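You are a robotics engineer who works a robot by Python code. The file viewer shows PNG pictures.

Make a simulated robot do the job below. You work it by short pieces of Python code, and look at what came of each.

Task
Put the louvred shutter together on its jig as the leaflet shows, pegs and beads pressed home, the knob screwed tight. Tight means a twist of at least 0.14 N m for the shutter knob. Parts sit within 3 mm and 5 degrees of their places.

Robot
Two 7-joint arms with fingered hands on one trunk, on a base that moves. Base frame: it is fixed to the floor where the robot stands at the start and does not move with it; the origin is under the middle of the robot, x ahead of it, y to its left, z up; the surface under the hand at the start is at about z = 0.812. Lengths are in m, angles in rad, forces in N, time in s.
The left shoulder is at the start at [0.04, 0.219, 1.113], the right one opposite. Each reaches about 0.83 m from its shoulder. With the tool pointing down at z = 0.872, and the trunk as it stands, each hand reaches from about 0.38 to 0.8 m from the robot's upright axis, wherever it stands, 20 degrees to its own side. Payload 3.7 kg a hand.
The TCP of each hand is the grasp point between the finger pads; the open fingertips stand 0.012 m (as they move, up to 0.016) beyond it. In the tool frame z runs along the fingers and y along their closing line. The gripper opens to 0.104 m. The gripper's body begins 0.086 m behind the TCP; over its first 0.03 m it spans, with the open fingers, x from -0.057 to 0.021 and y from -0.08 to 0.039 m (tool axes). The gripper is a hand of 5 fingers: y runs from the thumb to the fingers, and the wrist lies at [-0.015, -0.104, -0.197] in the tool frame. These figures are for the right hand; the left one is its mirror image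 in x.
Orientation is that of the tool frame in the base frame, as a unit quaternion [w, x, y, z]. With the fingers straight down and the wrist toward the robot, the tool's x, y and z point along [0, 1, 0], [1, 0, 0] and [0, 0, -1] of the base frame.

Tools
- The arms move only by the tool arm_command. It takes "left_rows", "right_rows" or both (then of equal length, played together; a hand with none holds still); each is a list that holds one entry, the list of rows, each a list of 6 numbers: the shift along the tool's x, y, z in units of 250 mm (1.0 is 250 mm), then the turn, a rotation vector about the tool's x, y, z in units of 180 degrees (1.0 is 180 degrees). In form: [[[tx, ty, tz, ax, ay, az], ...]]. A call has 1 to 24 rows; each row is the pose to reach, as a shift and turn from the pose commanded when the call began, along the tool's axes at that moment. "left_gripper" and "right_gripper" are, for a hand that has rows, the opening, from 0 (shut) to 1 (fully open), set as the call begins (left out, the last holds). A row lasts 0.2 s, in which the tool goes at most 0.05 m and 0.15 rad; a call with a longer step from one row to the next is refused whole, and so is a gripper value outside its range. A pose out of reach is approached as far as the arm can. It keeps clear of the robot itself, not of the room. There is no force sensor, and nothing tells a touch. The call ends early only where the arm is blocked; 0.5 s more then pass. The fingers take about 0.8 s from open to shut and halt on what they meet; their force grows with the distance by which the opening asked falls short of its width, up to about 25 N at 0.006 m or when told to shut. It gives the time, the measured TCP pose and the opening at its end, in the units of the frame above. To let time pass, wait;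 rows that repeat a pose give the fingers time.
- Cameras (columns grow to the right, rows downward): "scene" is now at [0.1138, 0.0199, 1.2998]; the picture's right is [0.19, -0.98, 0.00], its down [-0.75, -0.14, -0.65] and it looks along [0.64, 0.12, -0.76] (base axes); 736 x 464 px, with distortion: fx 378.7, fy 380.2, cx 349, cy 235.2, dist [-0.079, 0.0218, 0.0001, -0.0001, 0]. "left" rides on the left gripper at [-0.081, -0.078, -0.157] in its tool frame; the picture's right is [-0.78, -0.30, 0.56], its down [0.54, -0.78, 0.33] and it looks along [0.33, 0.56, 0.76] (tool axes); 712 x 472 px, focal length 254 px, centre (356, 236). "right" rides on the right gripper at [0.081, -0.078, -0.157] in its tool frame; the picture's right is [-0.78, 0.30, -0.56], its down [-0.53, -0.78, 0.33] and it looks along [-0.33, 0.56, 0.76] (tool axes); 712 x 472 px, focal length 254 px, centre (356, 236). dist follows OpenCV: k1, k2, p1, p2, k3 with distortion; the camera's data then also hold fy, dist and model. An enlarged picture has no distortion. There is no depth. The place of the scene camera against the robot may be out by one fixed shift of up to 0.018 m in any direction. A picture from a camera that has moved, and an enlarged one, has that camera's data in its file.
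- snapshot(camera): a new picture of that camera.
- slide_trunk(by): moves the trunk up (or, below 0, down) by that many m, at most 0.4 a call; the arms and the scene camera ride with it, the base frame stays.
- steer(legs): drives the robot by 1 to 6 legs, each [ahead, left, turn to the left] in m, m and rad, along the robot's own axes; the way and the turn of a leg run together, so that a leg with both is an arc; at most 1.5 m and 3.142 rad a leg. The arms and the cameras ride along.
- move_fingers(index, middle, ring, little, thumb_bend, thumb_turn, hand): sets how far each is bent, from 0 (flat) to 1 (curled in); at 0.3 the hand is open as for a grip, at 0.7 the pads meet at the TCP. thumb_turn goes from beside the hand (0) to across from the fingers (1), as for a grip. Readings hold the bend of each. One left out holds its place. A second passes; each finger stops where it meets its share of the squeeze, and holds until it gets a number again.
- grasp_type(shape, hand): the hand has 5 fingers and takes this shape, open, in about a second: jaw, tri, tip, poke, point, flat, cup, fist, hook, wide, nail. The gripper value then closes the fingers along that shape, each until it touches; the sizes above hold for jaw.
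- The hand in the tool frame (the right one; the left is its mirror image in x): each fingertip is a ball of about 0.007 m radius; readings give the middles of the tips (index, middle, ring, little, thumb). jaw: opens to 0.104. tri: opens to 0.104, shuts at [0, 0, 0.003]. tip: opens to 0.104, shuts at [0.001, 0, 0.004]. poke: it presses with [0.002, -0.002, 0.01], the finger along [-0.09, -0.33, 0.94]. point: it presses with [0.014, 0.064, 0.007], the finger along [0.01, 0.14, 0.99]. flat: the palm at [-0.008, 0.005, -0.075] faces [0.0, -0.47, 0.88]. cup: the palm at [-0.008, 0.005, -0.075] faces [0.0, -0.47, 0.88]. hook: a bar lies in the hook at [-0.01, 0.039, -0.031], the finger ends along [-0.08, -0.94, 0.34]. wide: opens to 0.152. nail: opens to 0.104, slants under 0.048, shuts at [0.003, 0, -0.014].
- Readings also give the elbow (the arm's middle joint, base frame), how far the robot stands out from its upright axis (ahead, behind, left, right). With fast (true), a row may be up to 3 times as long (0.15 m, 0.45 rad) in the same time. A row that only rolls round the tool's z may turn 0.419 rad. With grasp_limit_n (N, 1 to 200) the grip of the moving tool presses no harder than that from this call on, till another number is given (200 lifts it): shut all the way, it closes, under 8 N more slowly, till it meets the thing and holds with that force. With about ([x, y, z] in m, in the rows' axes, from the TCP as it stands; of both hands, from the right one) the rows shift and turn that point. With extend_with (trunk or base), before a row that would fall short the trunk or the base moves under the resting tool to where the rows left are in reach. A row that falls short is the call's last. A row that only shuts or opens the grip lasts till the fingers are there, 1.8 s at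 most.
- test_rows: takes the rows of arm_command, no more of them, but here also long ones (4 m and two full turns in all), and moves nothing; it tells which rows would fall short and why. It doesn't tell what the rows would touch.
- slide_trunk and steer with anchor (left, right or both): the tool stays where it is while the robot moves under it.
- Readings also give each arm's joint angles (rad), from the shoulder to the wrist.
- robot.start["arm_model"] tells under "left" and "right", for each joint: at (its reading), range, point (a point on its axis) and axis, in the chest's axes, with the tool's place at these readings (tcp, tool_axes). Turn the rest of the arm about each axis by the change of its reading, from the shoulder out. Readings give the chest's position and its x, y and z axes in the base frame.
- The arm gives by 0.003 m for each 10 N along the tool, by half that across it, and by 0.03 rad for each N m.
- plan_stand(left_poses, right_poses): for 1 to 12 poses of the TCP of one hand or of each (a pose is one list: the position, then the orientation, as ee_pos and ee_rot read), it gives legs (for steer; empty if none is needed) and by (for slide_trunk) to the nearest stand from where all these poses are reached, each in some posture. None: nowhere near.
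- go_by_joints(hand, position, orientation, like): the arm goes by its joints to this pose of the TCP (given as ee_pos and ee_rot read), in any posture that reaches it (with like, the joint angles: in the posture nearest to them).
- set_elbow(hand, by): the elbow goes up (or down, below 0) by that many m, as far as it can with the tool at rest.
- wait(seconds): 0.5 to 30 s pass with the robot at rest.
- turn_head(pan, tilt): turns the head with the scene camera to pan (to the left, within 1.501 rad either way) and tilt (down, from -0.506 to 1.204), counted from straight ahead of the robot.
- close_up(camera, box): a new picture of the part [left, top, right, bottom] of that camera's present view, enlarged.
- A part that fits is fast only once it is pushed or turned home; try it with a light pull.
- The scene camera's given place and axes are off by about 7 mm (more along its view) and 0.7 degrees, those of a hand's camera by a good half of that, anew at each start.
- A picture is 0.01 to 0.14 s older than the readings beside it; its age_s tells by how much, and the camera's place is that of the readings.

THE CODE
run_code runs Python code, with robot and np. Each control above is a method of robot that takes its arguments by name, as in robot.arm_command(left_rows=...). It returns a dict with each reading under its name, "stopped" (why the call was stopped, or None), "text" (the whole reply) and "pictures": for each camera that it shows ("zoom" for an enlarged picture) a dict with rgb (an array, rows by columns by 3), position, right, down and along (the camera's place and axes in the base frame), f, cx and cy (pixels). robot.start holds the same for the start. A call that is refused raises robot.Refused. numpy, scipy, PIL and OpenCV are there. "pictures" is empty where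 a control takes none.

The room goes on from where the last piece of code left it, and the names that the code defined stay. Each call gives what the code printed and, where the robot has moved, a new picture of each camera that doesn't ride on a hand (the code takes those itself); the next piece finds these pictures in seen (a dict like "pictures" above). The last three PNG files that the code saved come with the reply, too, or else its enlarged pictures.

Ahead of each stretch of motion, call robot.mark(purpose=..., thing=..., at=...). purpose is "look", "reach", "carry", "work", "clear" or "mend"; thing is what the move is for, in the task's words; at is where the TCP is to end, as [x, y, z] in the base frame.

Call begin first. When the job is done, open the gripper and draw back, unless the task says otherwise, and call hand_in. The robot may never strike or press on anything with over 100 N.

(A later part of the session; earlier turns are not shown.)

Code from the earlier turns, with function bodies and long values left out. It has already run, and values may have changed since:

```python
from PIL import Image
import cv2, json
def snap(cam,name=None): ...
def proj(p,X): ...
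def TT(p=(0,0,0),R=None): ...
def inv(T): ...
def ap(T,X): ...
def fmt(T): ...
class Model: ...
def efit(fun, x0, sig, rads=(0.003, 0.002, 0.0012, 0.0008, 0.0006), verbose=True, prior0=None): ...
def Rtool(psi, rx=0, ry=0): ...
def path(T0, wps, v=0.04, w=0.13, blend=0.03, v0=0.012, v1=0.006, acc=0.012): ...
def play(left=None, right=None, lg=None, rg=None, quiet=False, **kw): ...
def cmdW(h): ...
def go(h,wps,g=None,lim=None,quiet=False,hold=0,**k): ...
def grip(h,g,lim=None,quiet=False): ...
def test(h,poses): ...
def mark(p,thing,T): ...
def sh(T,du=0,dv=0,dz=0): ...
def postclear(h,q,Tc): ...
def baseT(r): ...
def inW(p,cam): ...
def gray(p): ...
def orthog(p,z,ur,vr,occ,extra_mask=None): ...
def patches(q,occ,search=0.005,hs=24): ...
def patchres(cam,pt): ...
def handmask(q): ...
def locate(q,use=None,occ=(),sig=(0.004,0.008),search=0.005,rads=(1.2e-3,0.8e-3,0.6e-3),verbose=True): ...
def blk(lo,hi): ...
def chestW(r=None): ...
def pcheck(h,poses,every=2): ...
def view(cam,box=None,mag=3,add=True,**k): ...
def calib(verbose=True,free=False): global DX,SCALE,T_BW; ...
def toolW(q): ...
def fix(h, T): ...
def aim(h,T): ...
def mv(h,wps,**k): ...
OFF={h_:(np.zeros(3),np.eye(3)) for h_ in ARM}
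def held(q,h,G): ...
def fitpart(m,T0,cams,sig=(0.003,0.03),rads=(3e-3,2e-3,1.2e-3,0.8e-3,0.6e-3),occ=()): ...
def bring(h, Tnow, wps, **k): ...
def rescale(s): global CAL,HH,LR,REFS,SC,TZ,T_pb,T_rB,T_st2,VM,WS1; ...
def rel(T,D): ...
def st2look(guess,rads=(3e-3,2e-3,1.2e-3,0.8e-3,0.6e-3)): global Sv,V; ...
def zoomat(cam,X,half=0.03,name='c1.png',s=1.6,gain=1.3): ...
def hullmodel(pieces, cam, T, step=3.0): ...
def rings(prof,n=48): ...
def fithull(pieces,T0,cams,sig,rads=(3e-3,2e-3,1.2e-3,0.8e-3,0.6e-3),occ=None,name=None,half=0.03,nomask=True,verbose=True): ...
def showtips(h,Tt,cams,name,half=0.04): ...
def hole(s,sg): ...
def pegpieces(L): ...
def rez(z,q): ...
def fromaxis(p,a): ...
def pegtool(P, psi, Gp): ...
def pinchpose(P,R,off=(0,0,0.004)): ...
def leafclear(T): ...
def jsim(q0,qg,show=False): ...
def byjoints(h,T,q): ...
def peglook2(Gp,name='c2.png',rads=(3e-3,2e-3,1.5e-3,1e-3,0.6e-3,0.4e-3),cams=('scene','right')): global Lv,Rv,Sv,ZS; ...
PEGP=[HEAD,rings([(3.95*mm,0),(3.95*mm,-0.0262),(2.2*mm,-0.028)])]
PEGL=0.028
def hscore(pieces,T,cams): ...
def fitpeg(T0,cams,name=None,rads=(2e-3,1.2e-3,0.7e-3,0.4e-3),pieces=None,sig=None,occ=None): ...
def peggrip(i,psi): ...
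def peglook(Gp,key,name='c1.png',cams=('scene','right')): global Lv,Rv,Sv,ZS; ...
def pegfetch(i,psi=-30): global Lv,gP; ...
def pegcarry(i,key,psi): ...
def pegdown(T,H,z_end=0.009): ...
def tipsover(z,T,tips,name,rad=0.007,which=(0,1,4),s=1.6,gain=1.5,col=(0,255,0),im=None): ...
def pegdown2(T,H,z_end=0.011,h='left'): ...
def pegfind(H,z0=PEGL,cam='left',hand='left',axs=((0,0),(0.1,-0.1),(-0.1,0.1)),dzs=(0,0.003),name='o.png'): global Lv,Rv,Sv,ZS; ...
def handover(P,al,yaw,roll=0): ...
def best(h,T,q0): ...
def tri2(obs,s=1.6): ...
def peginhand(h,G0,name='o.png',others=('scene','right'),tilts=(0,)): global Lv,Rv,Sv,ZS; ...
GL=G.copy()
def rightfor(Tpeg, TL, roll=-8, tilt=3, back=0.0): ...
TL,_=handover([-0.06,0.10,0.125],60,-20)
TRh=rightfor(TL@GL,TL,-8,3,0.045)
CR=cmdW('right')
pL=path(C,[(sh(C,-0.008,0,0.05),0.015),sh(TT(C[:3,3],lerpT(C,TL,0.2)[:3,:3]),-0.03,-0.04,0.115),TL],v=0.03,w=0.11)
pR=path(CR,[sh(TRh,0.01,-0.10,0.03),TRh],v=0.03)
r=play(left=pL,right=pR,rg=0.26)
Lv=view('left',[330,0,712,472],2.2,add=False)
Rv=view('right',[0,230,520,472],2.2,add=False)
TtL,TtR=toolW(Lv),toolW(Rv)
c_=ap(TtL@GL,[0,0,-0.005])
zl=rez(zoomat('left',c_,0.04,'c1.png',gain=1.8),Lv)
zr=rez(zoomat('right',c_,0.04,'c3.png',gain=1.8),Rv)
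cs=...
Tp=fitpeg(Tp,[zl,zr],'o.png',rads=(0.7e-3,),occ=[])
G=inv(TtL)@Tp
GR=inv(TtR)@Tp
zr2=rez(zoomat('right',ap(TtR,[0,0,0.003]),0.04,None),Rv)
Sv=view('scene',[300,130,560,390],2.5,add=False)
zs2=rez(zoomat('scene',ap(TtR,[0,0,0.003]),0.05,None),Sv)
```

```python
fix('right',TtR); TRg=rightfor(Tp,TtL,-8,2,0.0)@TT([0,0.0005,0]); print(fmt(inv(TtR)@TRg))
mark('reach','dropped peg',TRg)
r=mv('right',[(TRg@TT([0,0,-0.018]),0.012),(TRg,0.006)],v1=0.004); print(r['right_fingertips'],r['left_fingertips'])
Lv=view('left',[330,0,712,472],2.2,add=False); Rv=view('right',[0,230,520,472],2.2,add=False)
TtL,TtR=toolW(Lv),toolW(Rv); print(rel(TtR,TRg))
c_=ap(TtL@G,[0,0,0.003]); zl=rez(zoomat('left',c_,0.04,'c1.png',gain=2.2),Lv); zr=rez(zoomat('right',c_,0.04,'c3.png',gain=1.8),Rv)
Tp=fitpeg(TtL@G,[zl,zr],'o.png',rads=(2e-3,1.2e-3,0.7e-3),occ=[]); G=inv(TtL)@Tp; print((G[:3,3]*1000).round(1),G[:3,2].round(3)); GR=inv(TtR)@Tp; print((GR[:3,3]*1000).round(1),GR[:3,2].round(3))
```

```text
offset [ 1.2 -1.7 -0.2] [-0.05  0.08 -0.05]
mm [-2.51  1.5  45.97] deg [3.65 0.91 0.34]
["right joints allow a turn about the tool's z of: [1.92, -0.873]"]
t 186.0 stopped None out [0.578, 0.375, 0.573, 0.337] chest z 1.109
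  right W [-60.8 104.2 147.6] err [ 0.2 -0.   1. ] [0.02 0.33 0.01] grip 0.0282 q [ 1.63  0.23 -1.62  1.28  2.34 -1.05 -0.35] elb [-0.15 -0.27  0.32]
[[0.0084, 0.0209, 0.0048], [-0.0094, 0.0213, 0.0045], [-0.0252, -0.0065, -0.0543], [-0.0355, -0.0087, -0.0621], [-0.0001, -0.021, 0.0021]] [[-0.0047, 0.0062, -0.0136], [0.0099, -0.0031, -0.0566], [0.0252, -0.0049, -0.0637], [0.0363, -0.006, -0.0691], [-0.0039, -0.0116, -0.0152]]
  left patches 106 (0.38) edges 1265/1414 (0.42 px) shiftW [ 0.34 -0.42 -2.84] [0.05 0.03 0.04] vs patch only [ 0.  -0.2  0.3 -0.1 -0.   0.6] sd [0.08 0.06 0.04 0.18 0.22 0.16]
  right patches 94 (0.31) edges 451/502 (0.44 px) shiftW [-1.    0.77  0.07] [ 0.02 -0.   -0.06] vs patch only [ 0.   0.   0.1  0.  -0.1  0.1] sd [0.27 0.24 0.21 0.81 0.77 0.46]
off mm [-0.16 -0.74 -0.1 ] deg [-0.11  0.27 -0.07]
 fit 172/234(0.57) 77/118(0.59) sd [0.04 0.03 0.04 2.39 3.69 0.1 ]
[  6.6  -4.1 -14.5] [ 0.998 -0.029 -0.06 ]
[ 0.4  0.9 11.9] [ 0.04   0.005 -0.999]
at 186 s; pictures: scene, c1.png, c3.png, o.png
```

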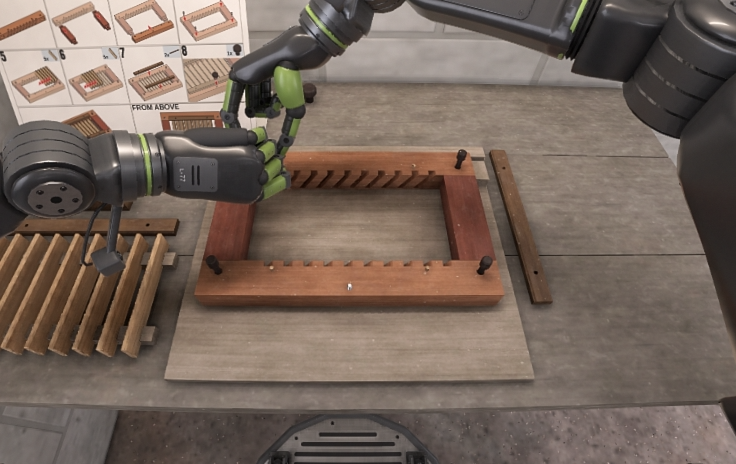

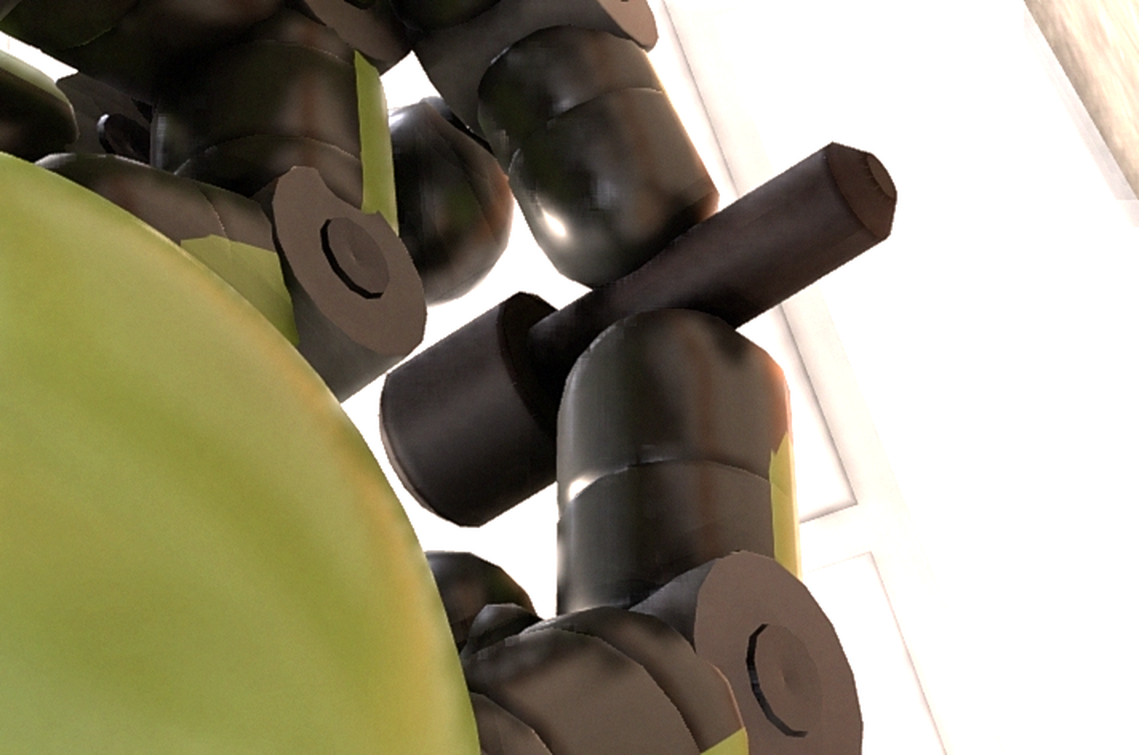

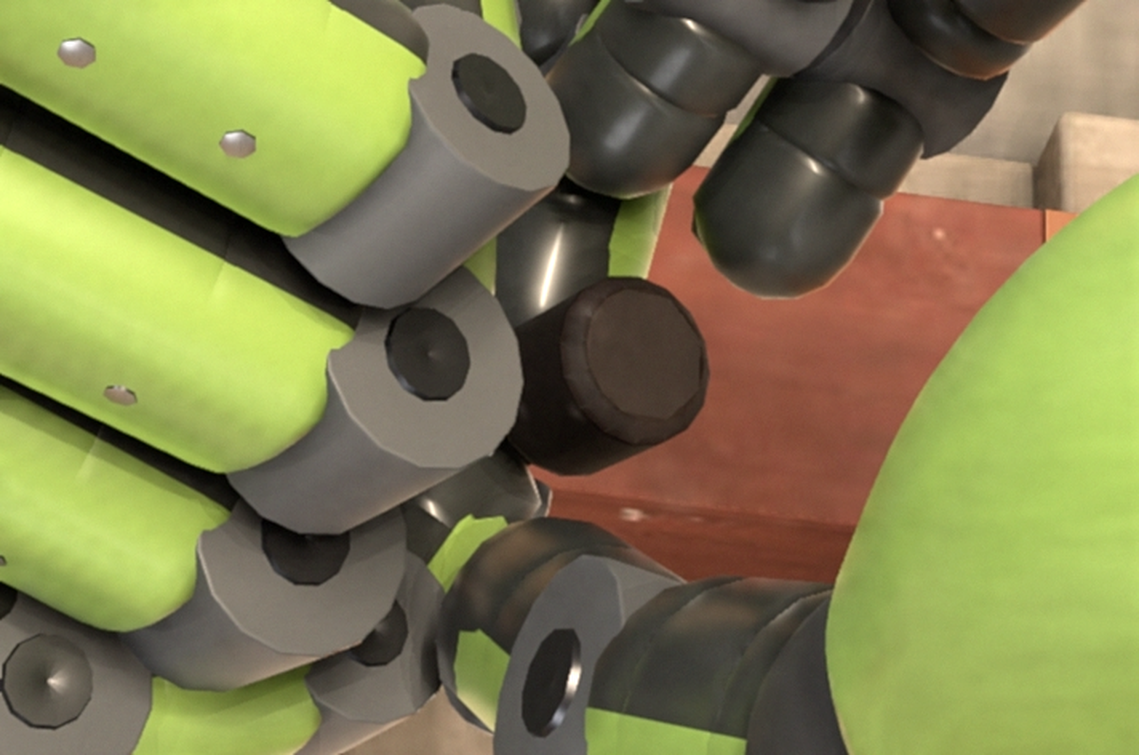

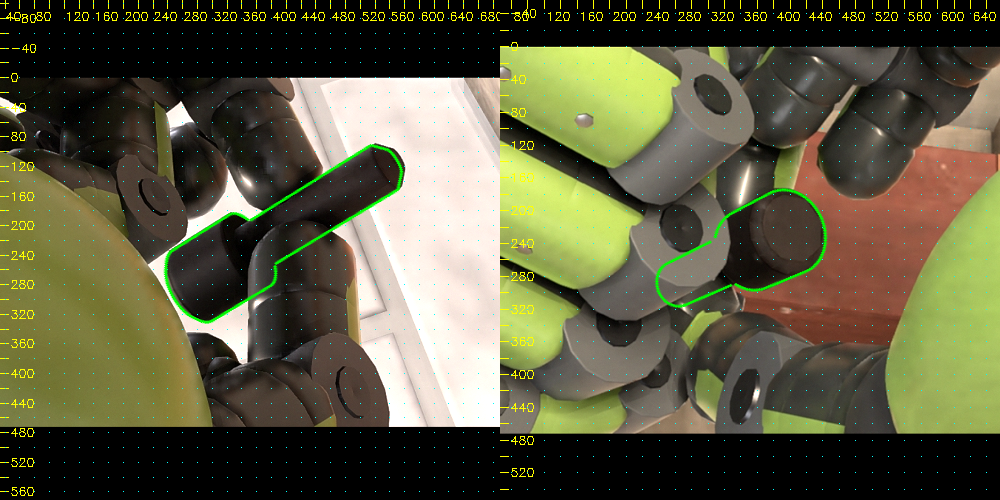

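```python
r=grip('right',0.070,lim=5); print(r['right_fingertips'],r['left_fingertips'],r['left_grip_width'])
zl=rez(zoomat('left',c_,0.04,'c1.png',gain=2.2),Lv); zr=rez(zoomat('right',c_,0.04,'c3.png',gain=1.8),Rv)
```

```text
["right joints allow a turn about the tool's z of: [1.92, -0.873]"]
t 187.3 stopped None out [0.578, 0.375, 0.573, 0.337] chest z 1.109
  right W [-60.8 104.3 147.7] err [0.2 0.1 1.1] [0.02 0.33 0.01] grip 0.009 q [ 1.63  0.23 -1.62  1.28  2.34 -1.05 -0.35] elb [-0.15 -0.27  0.32]
[[0.0093, 0.0098, 0.0038], [-0.0092, 0.013, 0.0032], [-0.0242, -0.0061, -0.06], [-0.0365, -0.0081, -0.0657], [0.0001, -0.0118, 0.0027]] [[-0.0047, 0.0062, -0.0136], [0.0099, -0.0031, -0.0566], [0.0252, -0.0049, -0.0637], [0.0363, -0.006, -0.0691], [-0.0039, -0.0116, -0.0152]] 0.0036
at 187 s; pictures: scene, c1.png, c3.png
```

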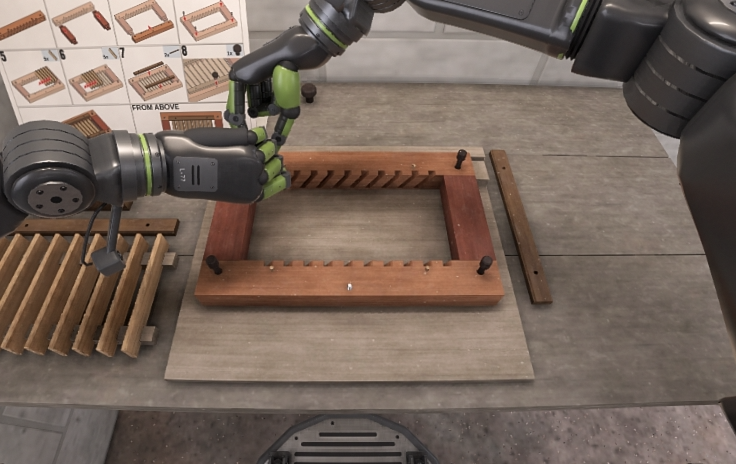

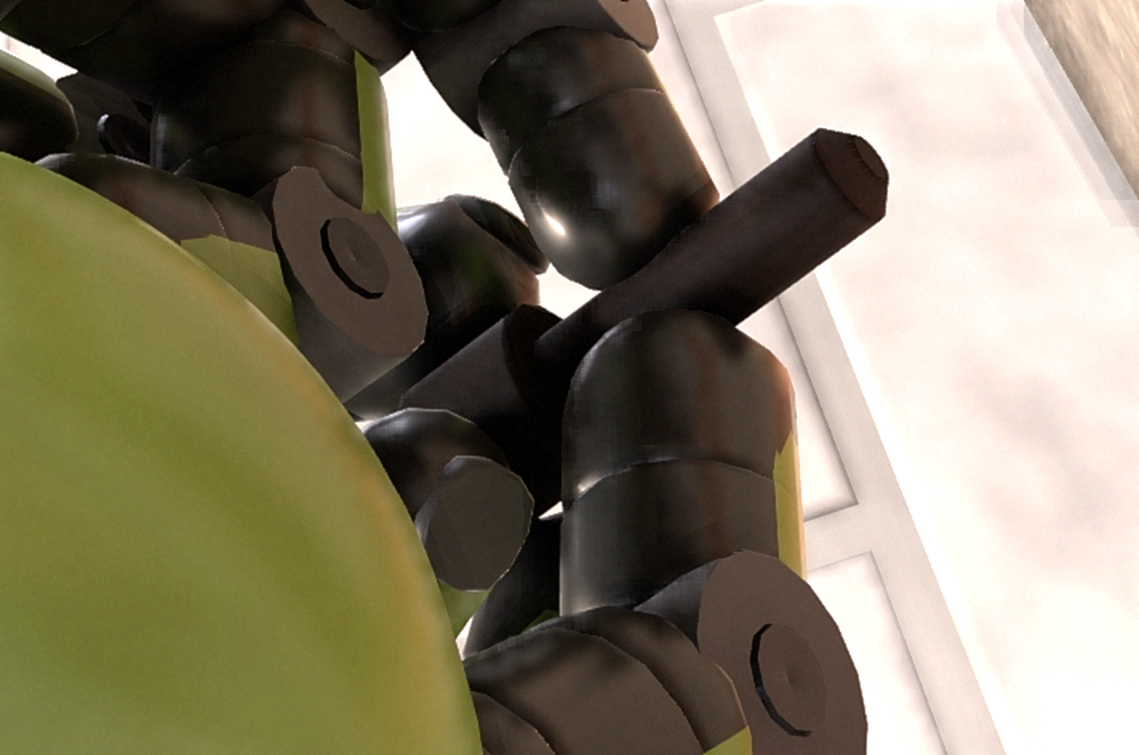

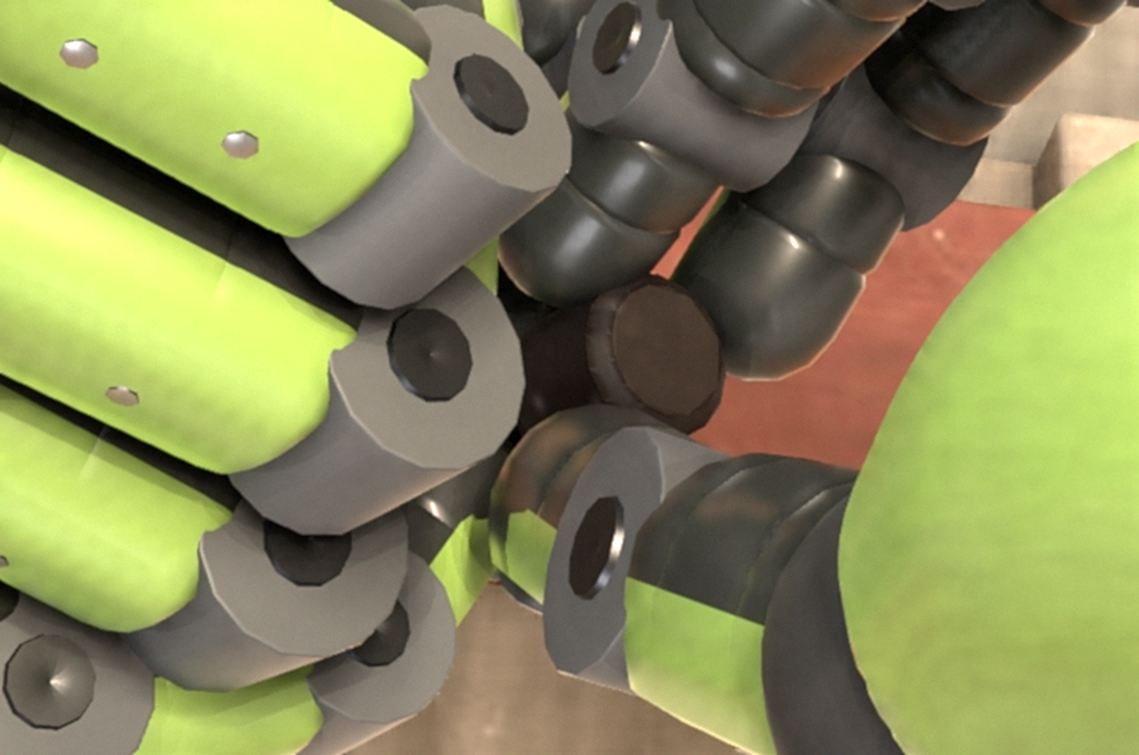

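```python
CL=cmdW('left'); mark('clear','dropped peg',CL@TT([0,0,-0.05]))
r=grip('left',0.2); print(r['left_fingertips'],r['right_fingertips'],r['right_grip_width'])
zr=rez(zoomat('right',c_,0.04,'c3.png',gain=1.8),Rv); zl=rez(zoomat('left',c_,0.04,'c1.png',gain=2.2),Lv)
Tp=fitpeg(Tp,[zl,zr],'o.png',rads=(3e-3,2e-3,1.2e-3,0.7e-3),occ=[]); G=inv(TtL)@Tp; print((G[:3,3]*1000).round(1),G[:3,2].round(3)); GR=inv(TtR)@Tp; print((GR[:3,3]*1000).round(1),GR[:3,2].round(3))
```

```text
["left joints allow a turn about the tool's z of: [3.665, -1.745]"]
t 189.4 stopped None out [0.578, 0.375, 0.573, 0.337] chest z 1.109
  left W [-60.7 100.7 124.3] err [-0.7  0.7 -0.7] [0.02 0.02 0.09] grip 0.021 q [ 1.    1.16 -1.16  2.3   1.27 -0.46 -1.18] elb [-0.34  0.51  0.23]
[[-0.0016, 0.0181, -0.0139], [0.0089, -0.0027, -0.0479], [0.0251, -0.007, -0.0549], [0.036, -0.0073, -0.0616], [-0.0034, -0.0178, -0.0144]] [[0.0085, 0.0073, 0.0034], [-0.0092, 0.0125, 0.0045], [-0.0248, -0.0059, -0.0614], [-0.0363, -0.0073, -0.0678], [-0.0002, -0.0089, 0.0027]] 0.0071
 fit 169/206(0.29) 60/109(1.15) sd [0.05 0.05 0.06 3.03 5.12 0.1 ]
[  6.3  -5.8 -11.4] [ 0.996 -0.088 -0.018]
[-2.9  2.1 12.2] [-0.009  0.058 -0.998]
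at 189 s; pictures: scene, c3.png, c1.png, o.png
```

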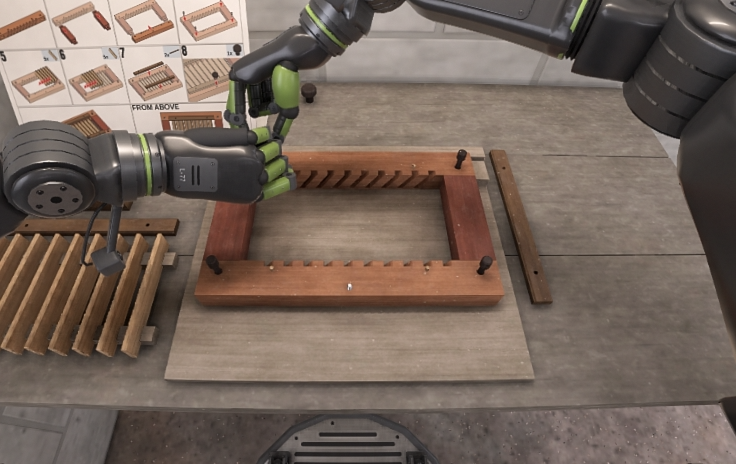

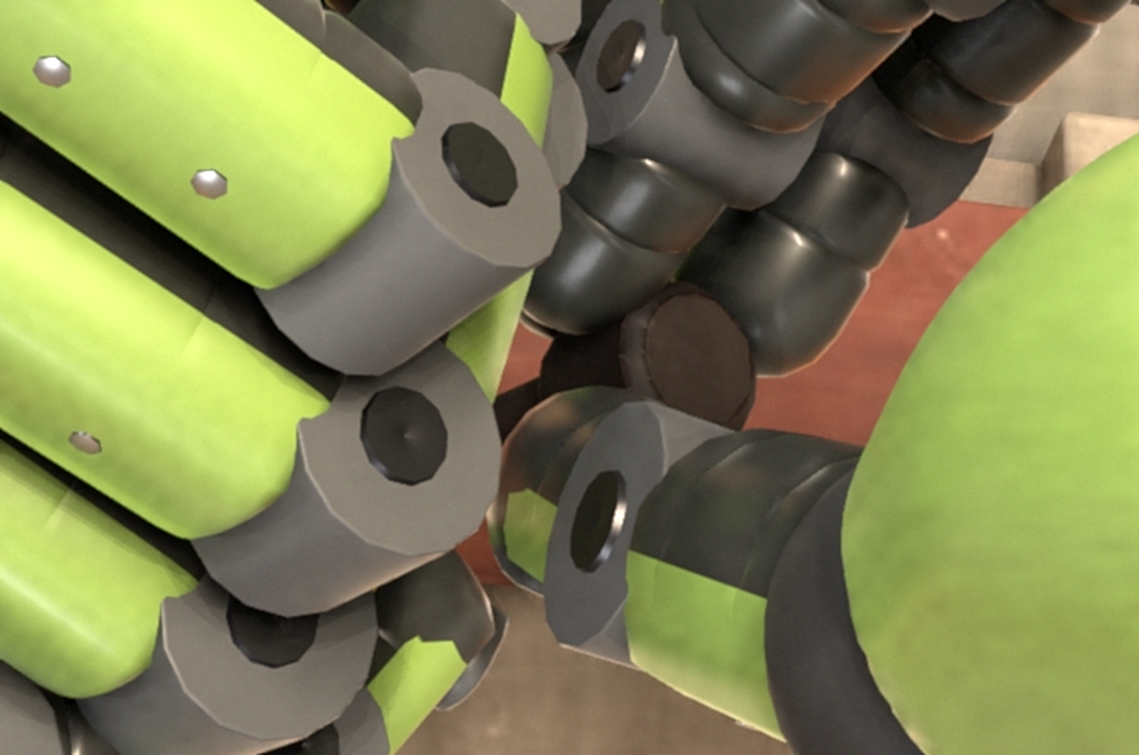

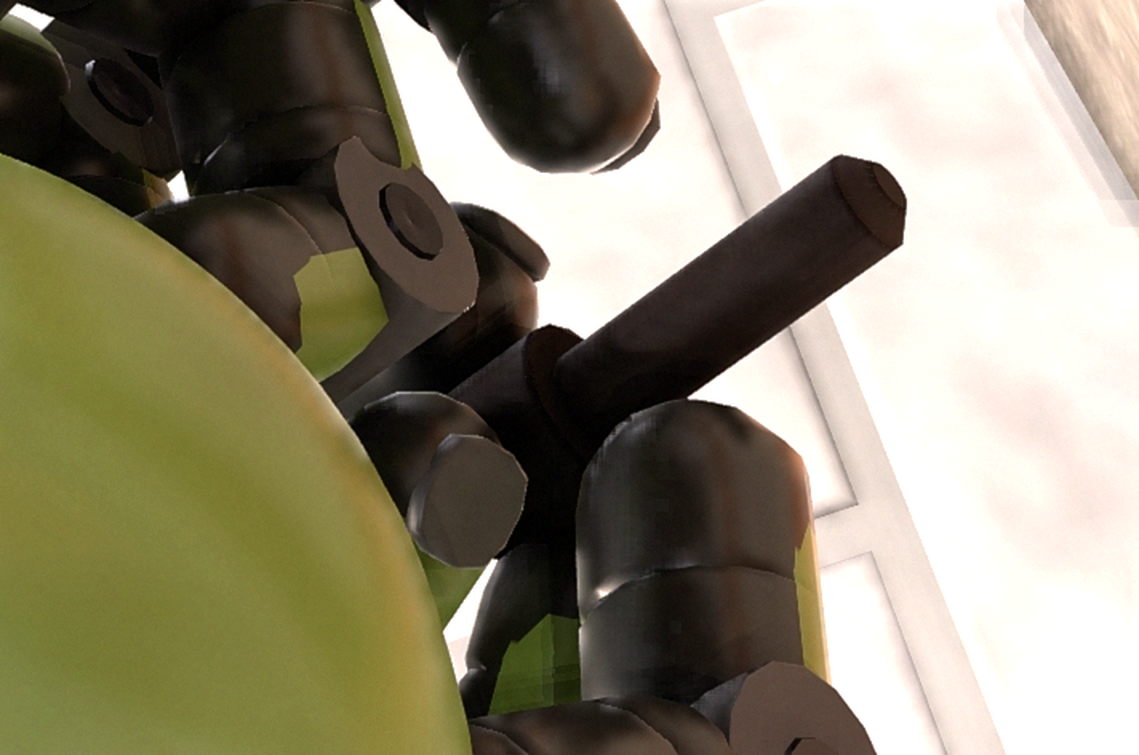

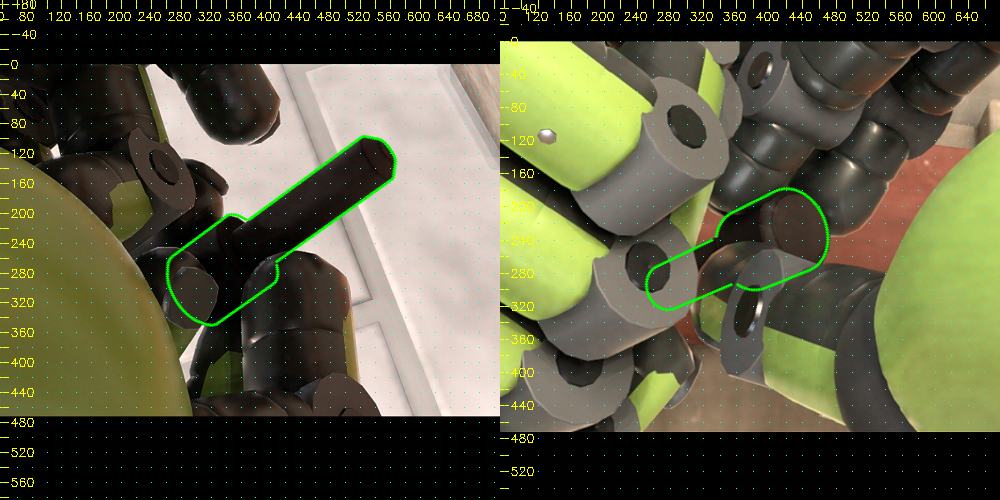

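```python
key=(1,1); H=hole(*key); OFF['right']=(OFF['right'][0],np.eye(3)); OFF['left']=(np.zeros(3),np.eye(3))
hvR=pegtool(H+[0,0,PEGL+0.006],65,GR); CR=cmdW('right'); CL=cmdW('left')
wL=TT([-0.172,0.180,0.115],Rtool(-65))
pL=path(CL,[CL@TT([0,0,-0.06]),wL],v=0.035,w=0.125,v0=0.025)
pR=[CR,CR]+path(CR,[(aim('right',sh(hvR,-0.01,-0.01,0.025)),0.03),(aim('right',hvR),0.014)],w=0.12); print(len(pL),len(pR))
print(test('right',pR)[:60],test('left',pL)[:60])
mark('carry','dropped peg',H+[0,0,0.028])
r=play(left=pL,right=pR); print(r['right_fingertips'])
Rv=view('right',[0,100,520,472],2.2,add=False); TtR=toolW(Rv); Lv=view('left',[300,0,712,472],2.2,add=False); Sv=view('scene',[150,130,560,390],2.5,add=False)
c_=ap(TtR@GR,[0,0,-0.012]); ZS=[rez(zoomat('right',c_,0.04,'c3.png',gain=1.8),Rv),rez(zoomat('scene',c_,0.04,'c2.png',gain=1.8),Sv)]
Tp=fitpeg(TtR@GR,ZS,'o.png',rads=(3e-3,2e-3,1.2e-3,0.7e-3)); GR=inv(TtR)@Tp; print((GR[:3,3]*1000).round(1),GR[:3,2].round(3))
print('tip off',((ap(Tp,[0,0,-PEGL])-H)*1000).round(2),'axis deg',np.degrees(Tp[:2,2]).round(1),'shoulder',((Tp[:3,3]-H)*1000).round(2))
```

```text
14 12
every row is in reach
right fingertips at the last pose, as  every row is in reach
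left fingertips at the last pose, as n
["left joints allow a turn about the tool's z of: [3.491, -0.349]", "right joints allow a turn about the tool's z of: [0.175, -0.873]"]
t 192.5 stopped None out [0.576, 0.372, 0.592, 0.278] chest z 1.114
  left W [-172.5  180.   114.7] err [-0.5 -0.  -0.3] [-0.23 -0.04  0.09] grip 0.021 q [ 1.12  1.31 -1.03  2.4   1.62 -1.08 -0.08] elb [-0.36  0.52  0.27]
  right W [ 12.6 166.5  80.5] err [-1.8 -1.4  0.4] [0.02 0.26 0.17] grip 0.0084 q [ 1.77 -0.01 -1.98  1.27  1.83 -0.54  0.09] elb [-0.15 -0.2   0.36]
[[0.0087, 0.0072, 0.0042], [-0.0072, 0.0131, 0.0027], [-0.0254, -0.0062, -0.0614], [-0.0363, -0.0073, -0.0678], [-0.0003, -0.0105, 0.0026]]
  right patches 77 (0.29) edges 569/619 (0.36 px) shiftW [-0.47  0.98 -0.08] [-0.01 -0.02 -0.07] vs patch only [ 0.  -0.1  0.  -0.3 -0.1 -0. ] sd [0.13 0.11 0.05 0.36 0.4  0.18]
  left patches 226 (0.31) edges 1004/1153 (0.35 px) shiftW [-2.52 -0.16  0.2 ] [ 0.03  0.01 -0.02] vs patch only [ 0. -0.  0.  0. -0.  0.] sd [0.08 0.05 0.06 0.12 0.2  0.1 ]
  scene patches 233 (0.26) edges 1513/1633 (0.30 px) shiftW [0.14 0.07 0.25] [0.   0.01 0.  ] vs patch only [ 0. -0. -0. -0. -0.  0.] sd [0.13 0.11 0.06 0.19 0.23 0.1 ]
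 fit 120/161(0.60) 72/85(0.30) sd [0.17 0.27 0.37 3.96 2.82 0.1 ]
[-3.1  1.8 11.8] [ 0.004  0.063 -0.998]
tip off [ 0.61 -1.67  5.28] axis deg [-0.4  0.6] shoulder [ 0.4  -1.4  33.28]
at 193 s; pictures: scene, c3.png, c2.png, o.png
```

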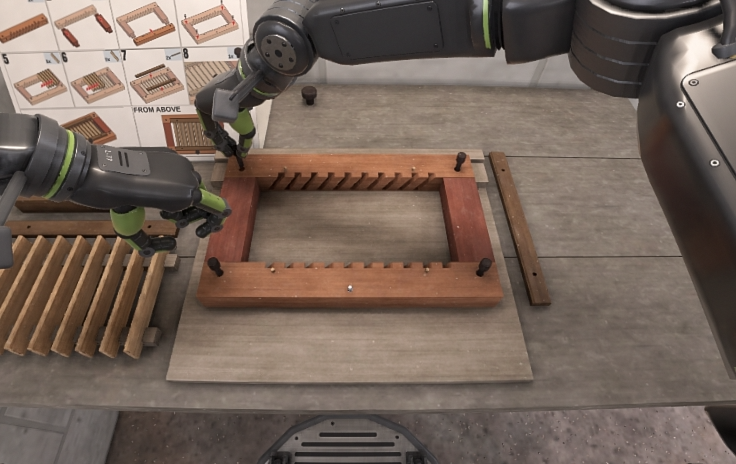

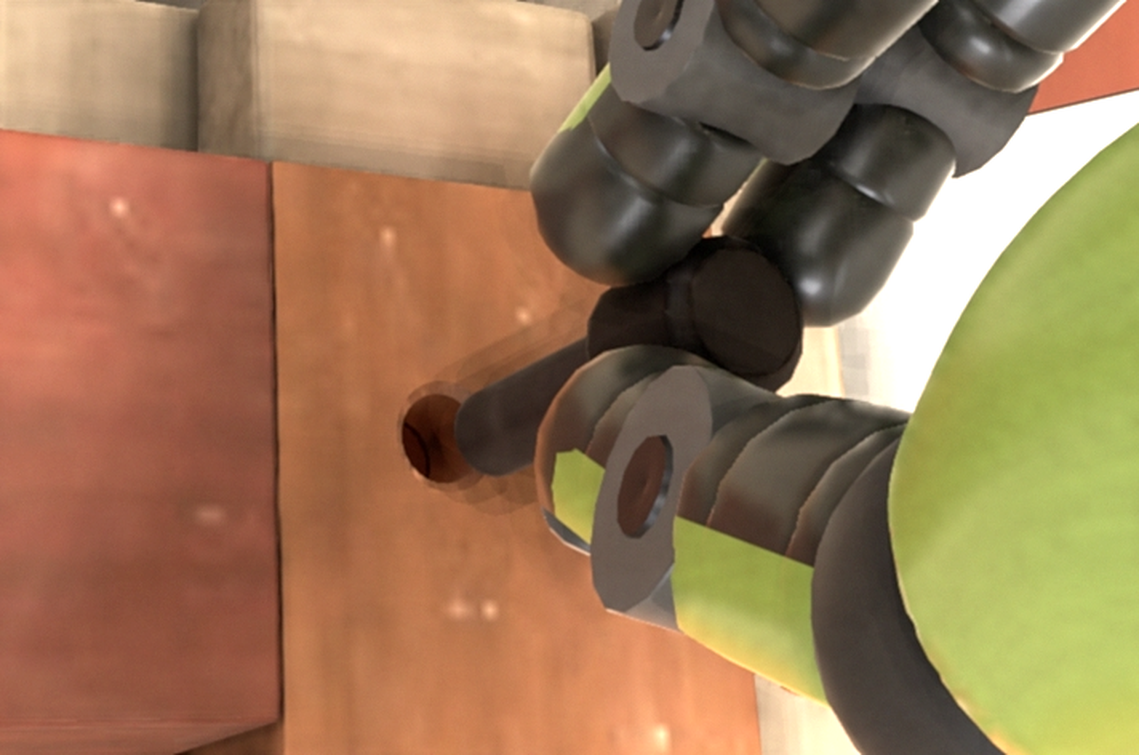

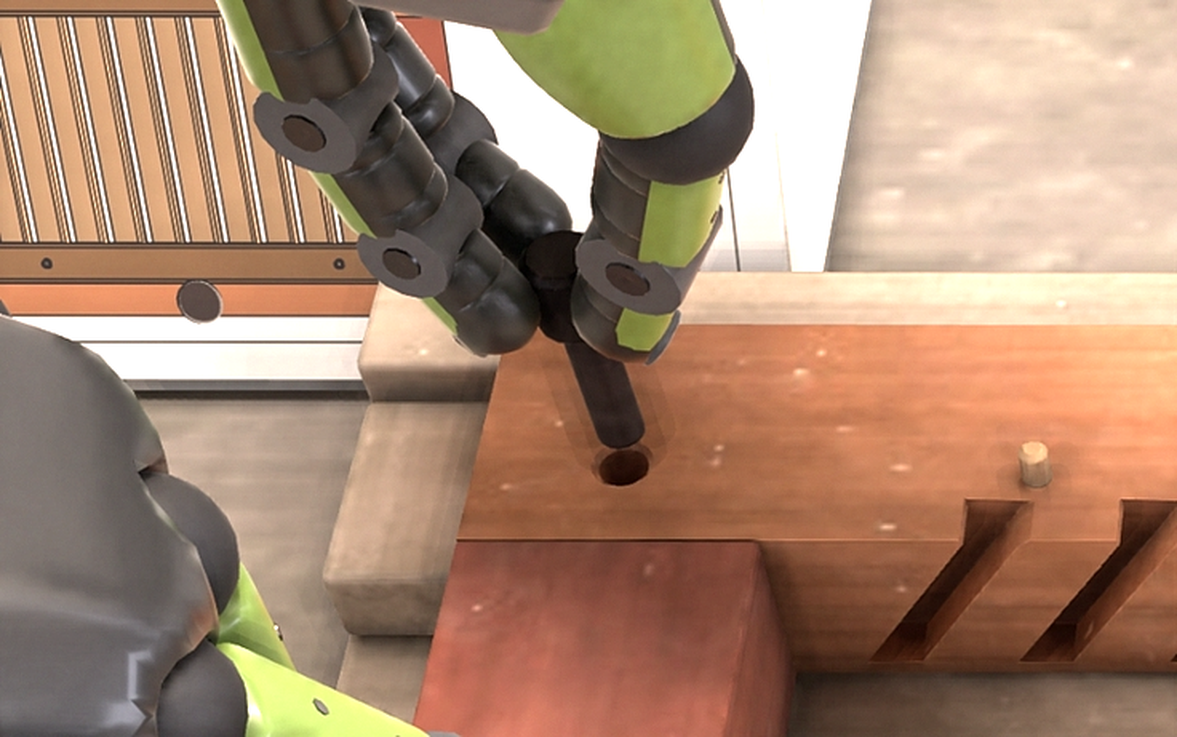

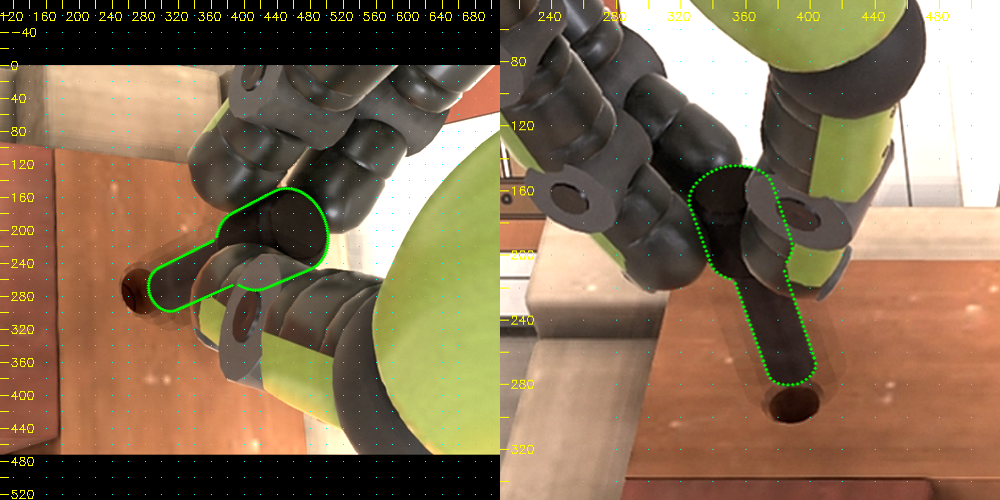

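```python
def holeover(z,H,name,rad=0.0042,s=5,half=60):
    c=proj(z,H); x0,y0=int(c[0]-half),int(c[1]-half)
    im=np.array(Image.fromarray((z['rgb'][y0:y0+2*half,x0:x0+2*half]*1.8).clip(0,255).astype(np.uint8)).resize((2*half*s,2*half*s),Image.LANCZOS))
    for t in np.arange(24)*2*np.pi/24:
        q=(proj(z,H+rad*np.array([np.cos(t),np.sin(t),0]))-[x0,y0])*s-0.5; cv2.circle(im,(int(q[0]*16),int(q[1]*16)),24,(0,255,0),-1,cv2.LINE_AA,4)
    return im
Image.fromarray(np.hstack([holeover(z,H,None) for z in ZS])).save('o.png')
mh=Model(); mh.circ([0,0,0],0.0042,32); mh.done()
for z in ZS:
    x,cov=efit(lambda y:[(z,[(mh,TT(H+[y[0],y[1],0]))],[])],[0,0],[0.002,0.002],rads=(1.2e-3,0.8e-3,0.6e-3)); print(x*1000)
p=snap('left'); Image.fromarray((p['rgb']*1.4).clip(0,255).astype(np.uint8)).resize((1424,944)).save('l.png')
```

```text
fit 24/27(0.46) sd [0.13 0.12]
[-0.5044 -0.5244]
 fit 32/32(0.38) sd [0.15 0.13]
[-1.1662 -0.7303]
at 193 s; pictures: o.png, l.png
```

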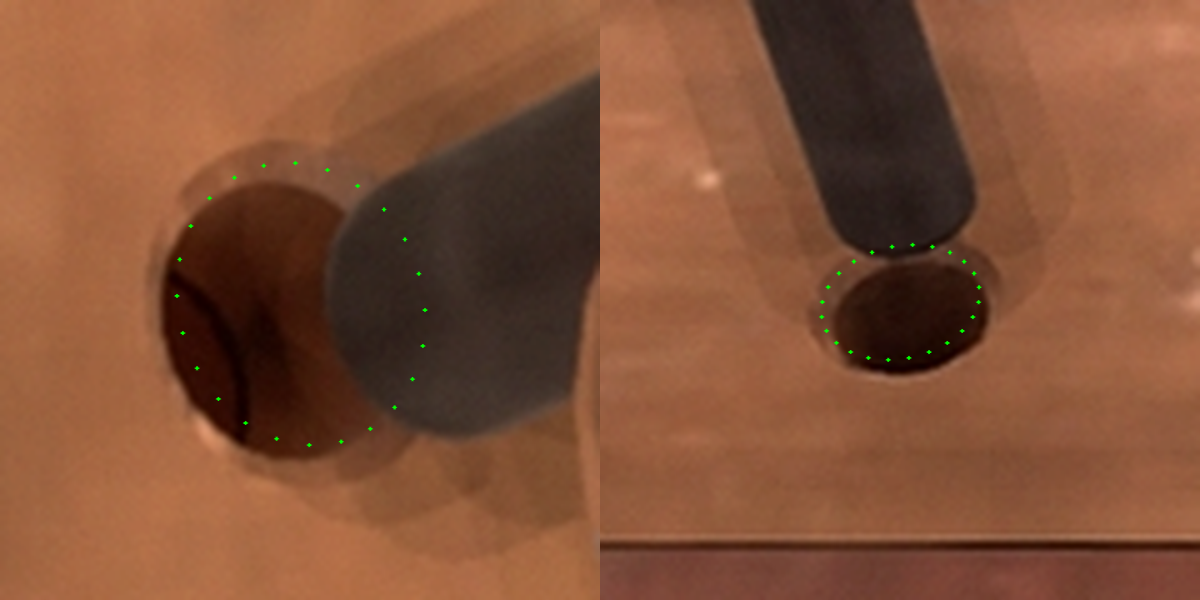

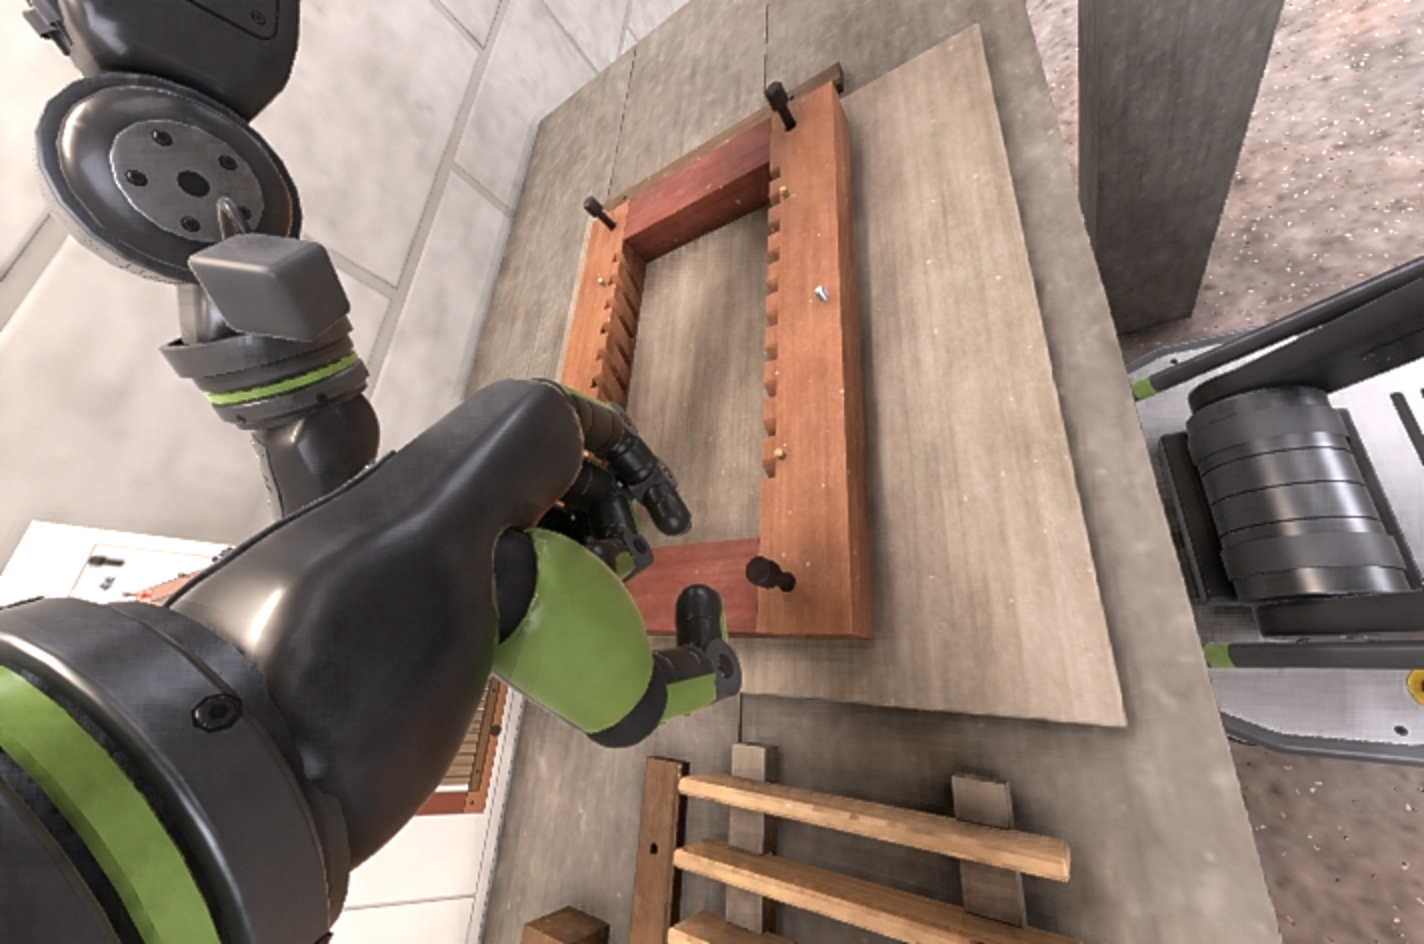

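```python
mark('work','peg',H+[0,0,0.026])
C=sh(cmdW('right'),-0.0008,0.0013,0)
r=play(right=[sh(C,0,0,-z_) for z_ in (0.002,0.005,0.008,0.012,0.016)]); print(r['right_fingertips'])
Rv=view('right',[0,100,520,472],2.2,add=False); TtR=toolW(Rv); Sv=view('scene',[150,130,560,390],2.5,add=False)
c_=ap(TtR@GR,[0,0,-0.005]); ZS=[rez(zoomat('right',c_,0.04,'c3.png',gain=1.8),Rv),rez(zoomat('scene',c_,0.04,'c2.png',gain=1.8),Sv)]
Tp=fitpeg(TtR@GR,ZS,'o.png',rads=(3e-3,2e-3,1.2e-3,0.7e-3)); G_=inv(TtR)@Tp; print((G_[:3,3]*1000).round(1),G_[:3,2].round(3))
print('tip off',((ap(Tp,[0,0,-PEGL])-H)*1000).round(2),'axis deg',np.degrees(Tp[:2,2]).round(1),'shoulder',((Tp[:3,3]-H)*1000).round(2))
```

```text
["right joints allow a turn about the tool's z of: [0.0, -0.873]"]
t 194.0 stopped None out [0.576, 0.372, 0.592, 0.278] chest z 1.114
  right W [ 13.9 169.3  64. ] err [ 0.3  0.1 -0.1] [0.24 0.19 0.06] grip 0.0085 q [ 1.74 -0.02 -2.    1.26  1.81 -0.52  0.1 ] elb [-0.15 -0.19  0.35]
[[0.0087, 0.0072, 0.0042], [-0.0072, 0.0131, 0.0027], [-0.0254, -0.0062, -0.0614], [-0.0363, -0.0073, -0.0678], [-0.0004, -0.01, 0.0024]]
  right patches 73 (0.35) edges 530/573 (0.38 px) shiftW [ 0.88  0.48 -0.19] [-0.04  0.02  0.03] vs patch only [ 0.1 -0.1  0.  -0.2 -0.2 -0. ] sd [0.12 0.1  0.05 0.35 0.41 0.18]
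  scene patches 233 (0.28) edges 1496/1638 (0.34 px) shiftW [0.2  0.05 0.28] [0.   0.01 0.  ] vs patch only [ 0. -0. -0. -0. -0.  0.] sd [0.13 0.11 0.06 0.19 0.23 0.11]
 fit 68/114(0.96) 55/61(0.35) sd [ 0.24  0.37  0.6  28.53 18.65  0.1 ]
[-2.7  1.4 10.6] [ 0.024  0.042 -0.999]
tip off [ 0.65  0.01 -8.72] axis deg [-2.  -0.1] shoulder [-0.33 -0.05 19.26]
at 194 s; pictures: scene, c3.png, c2.png, o.png
```

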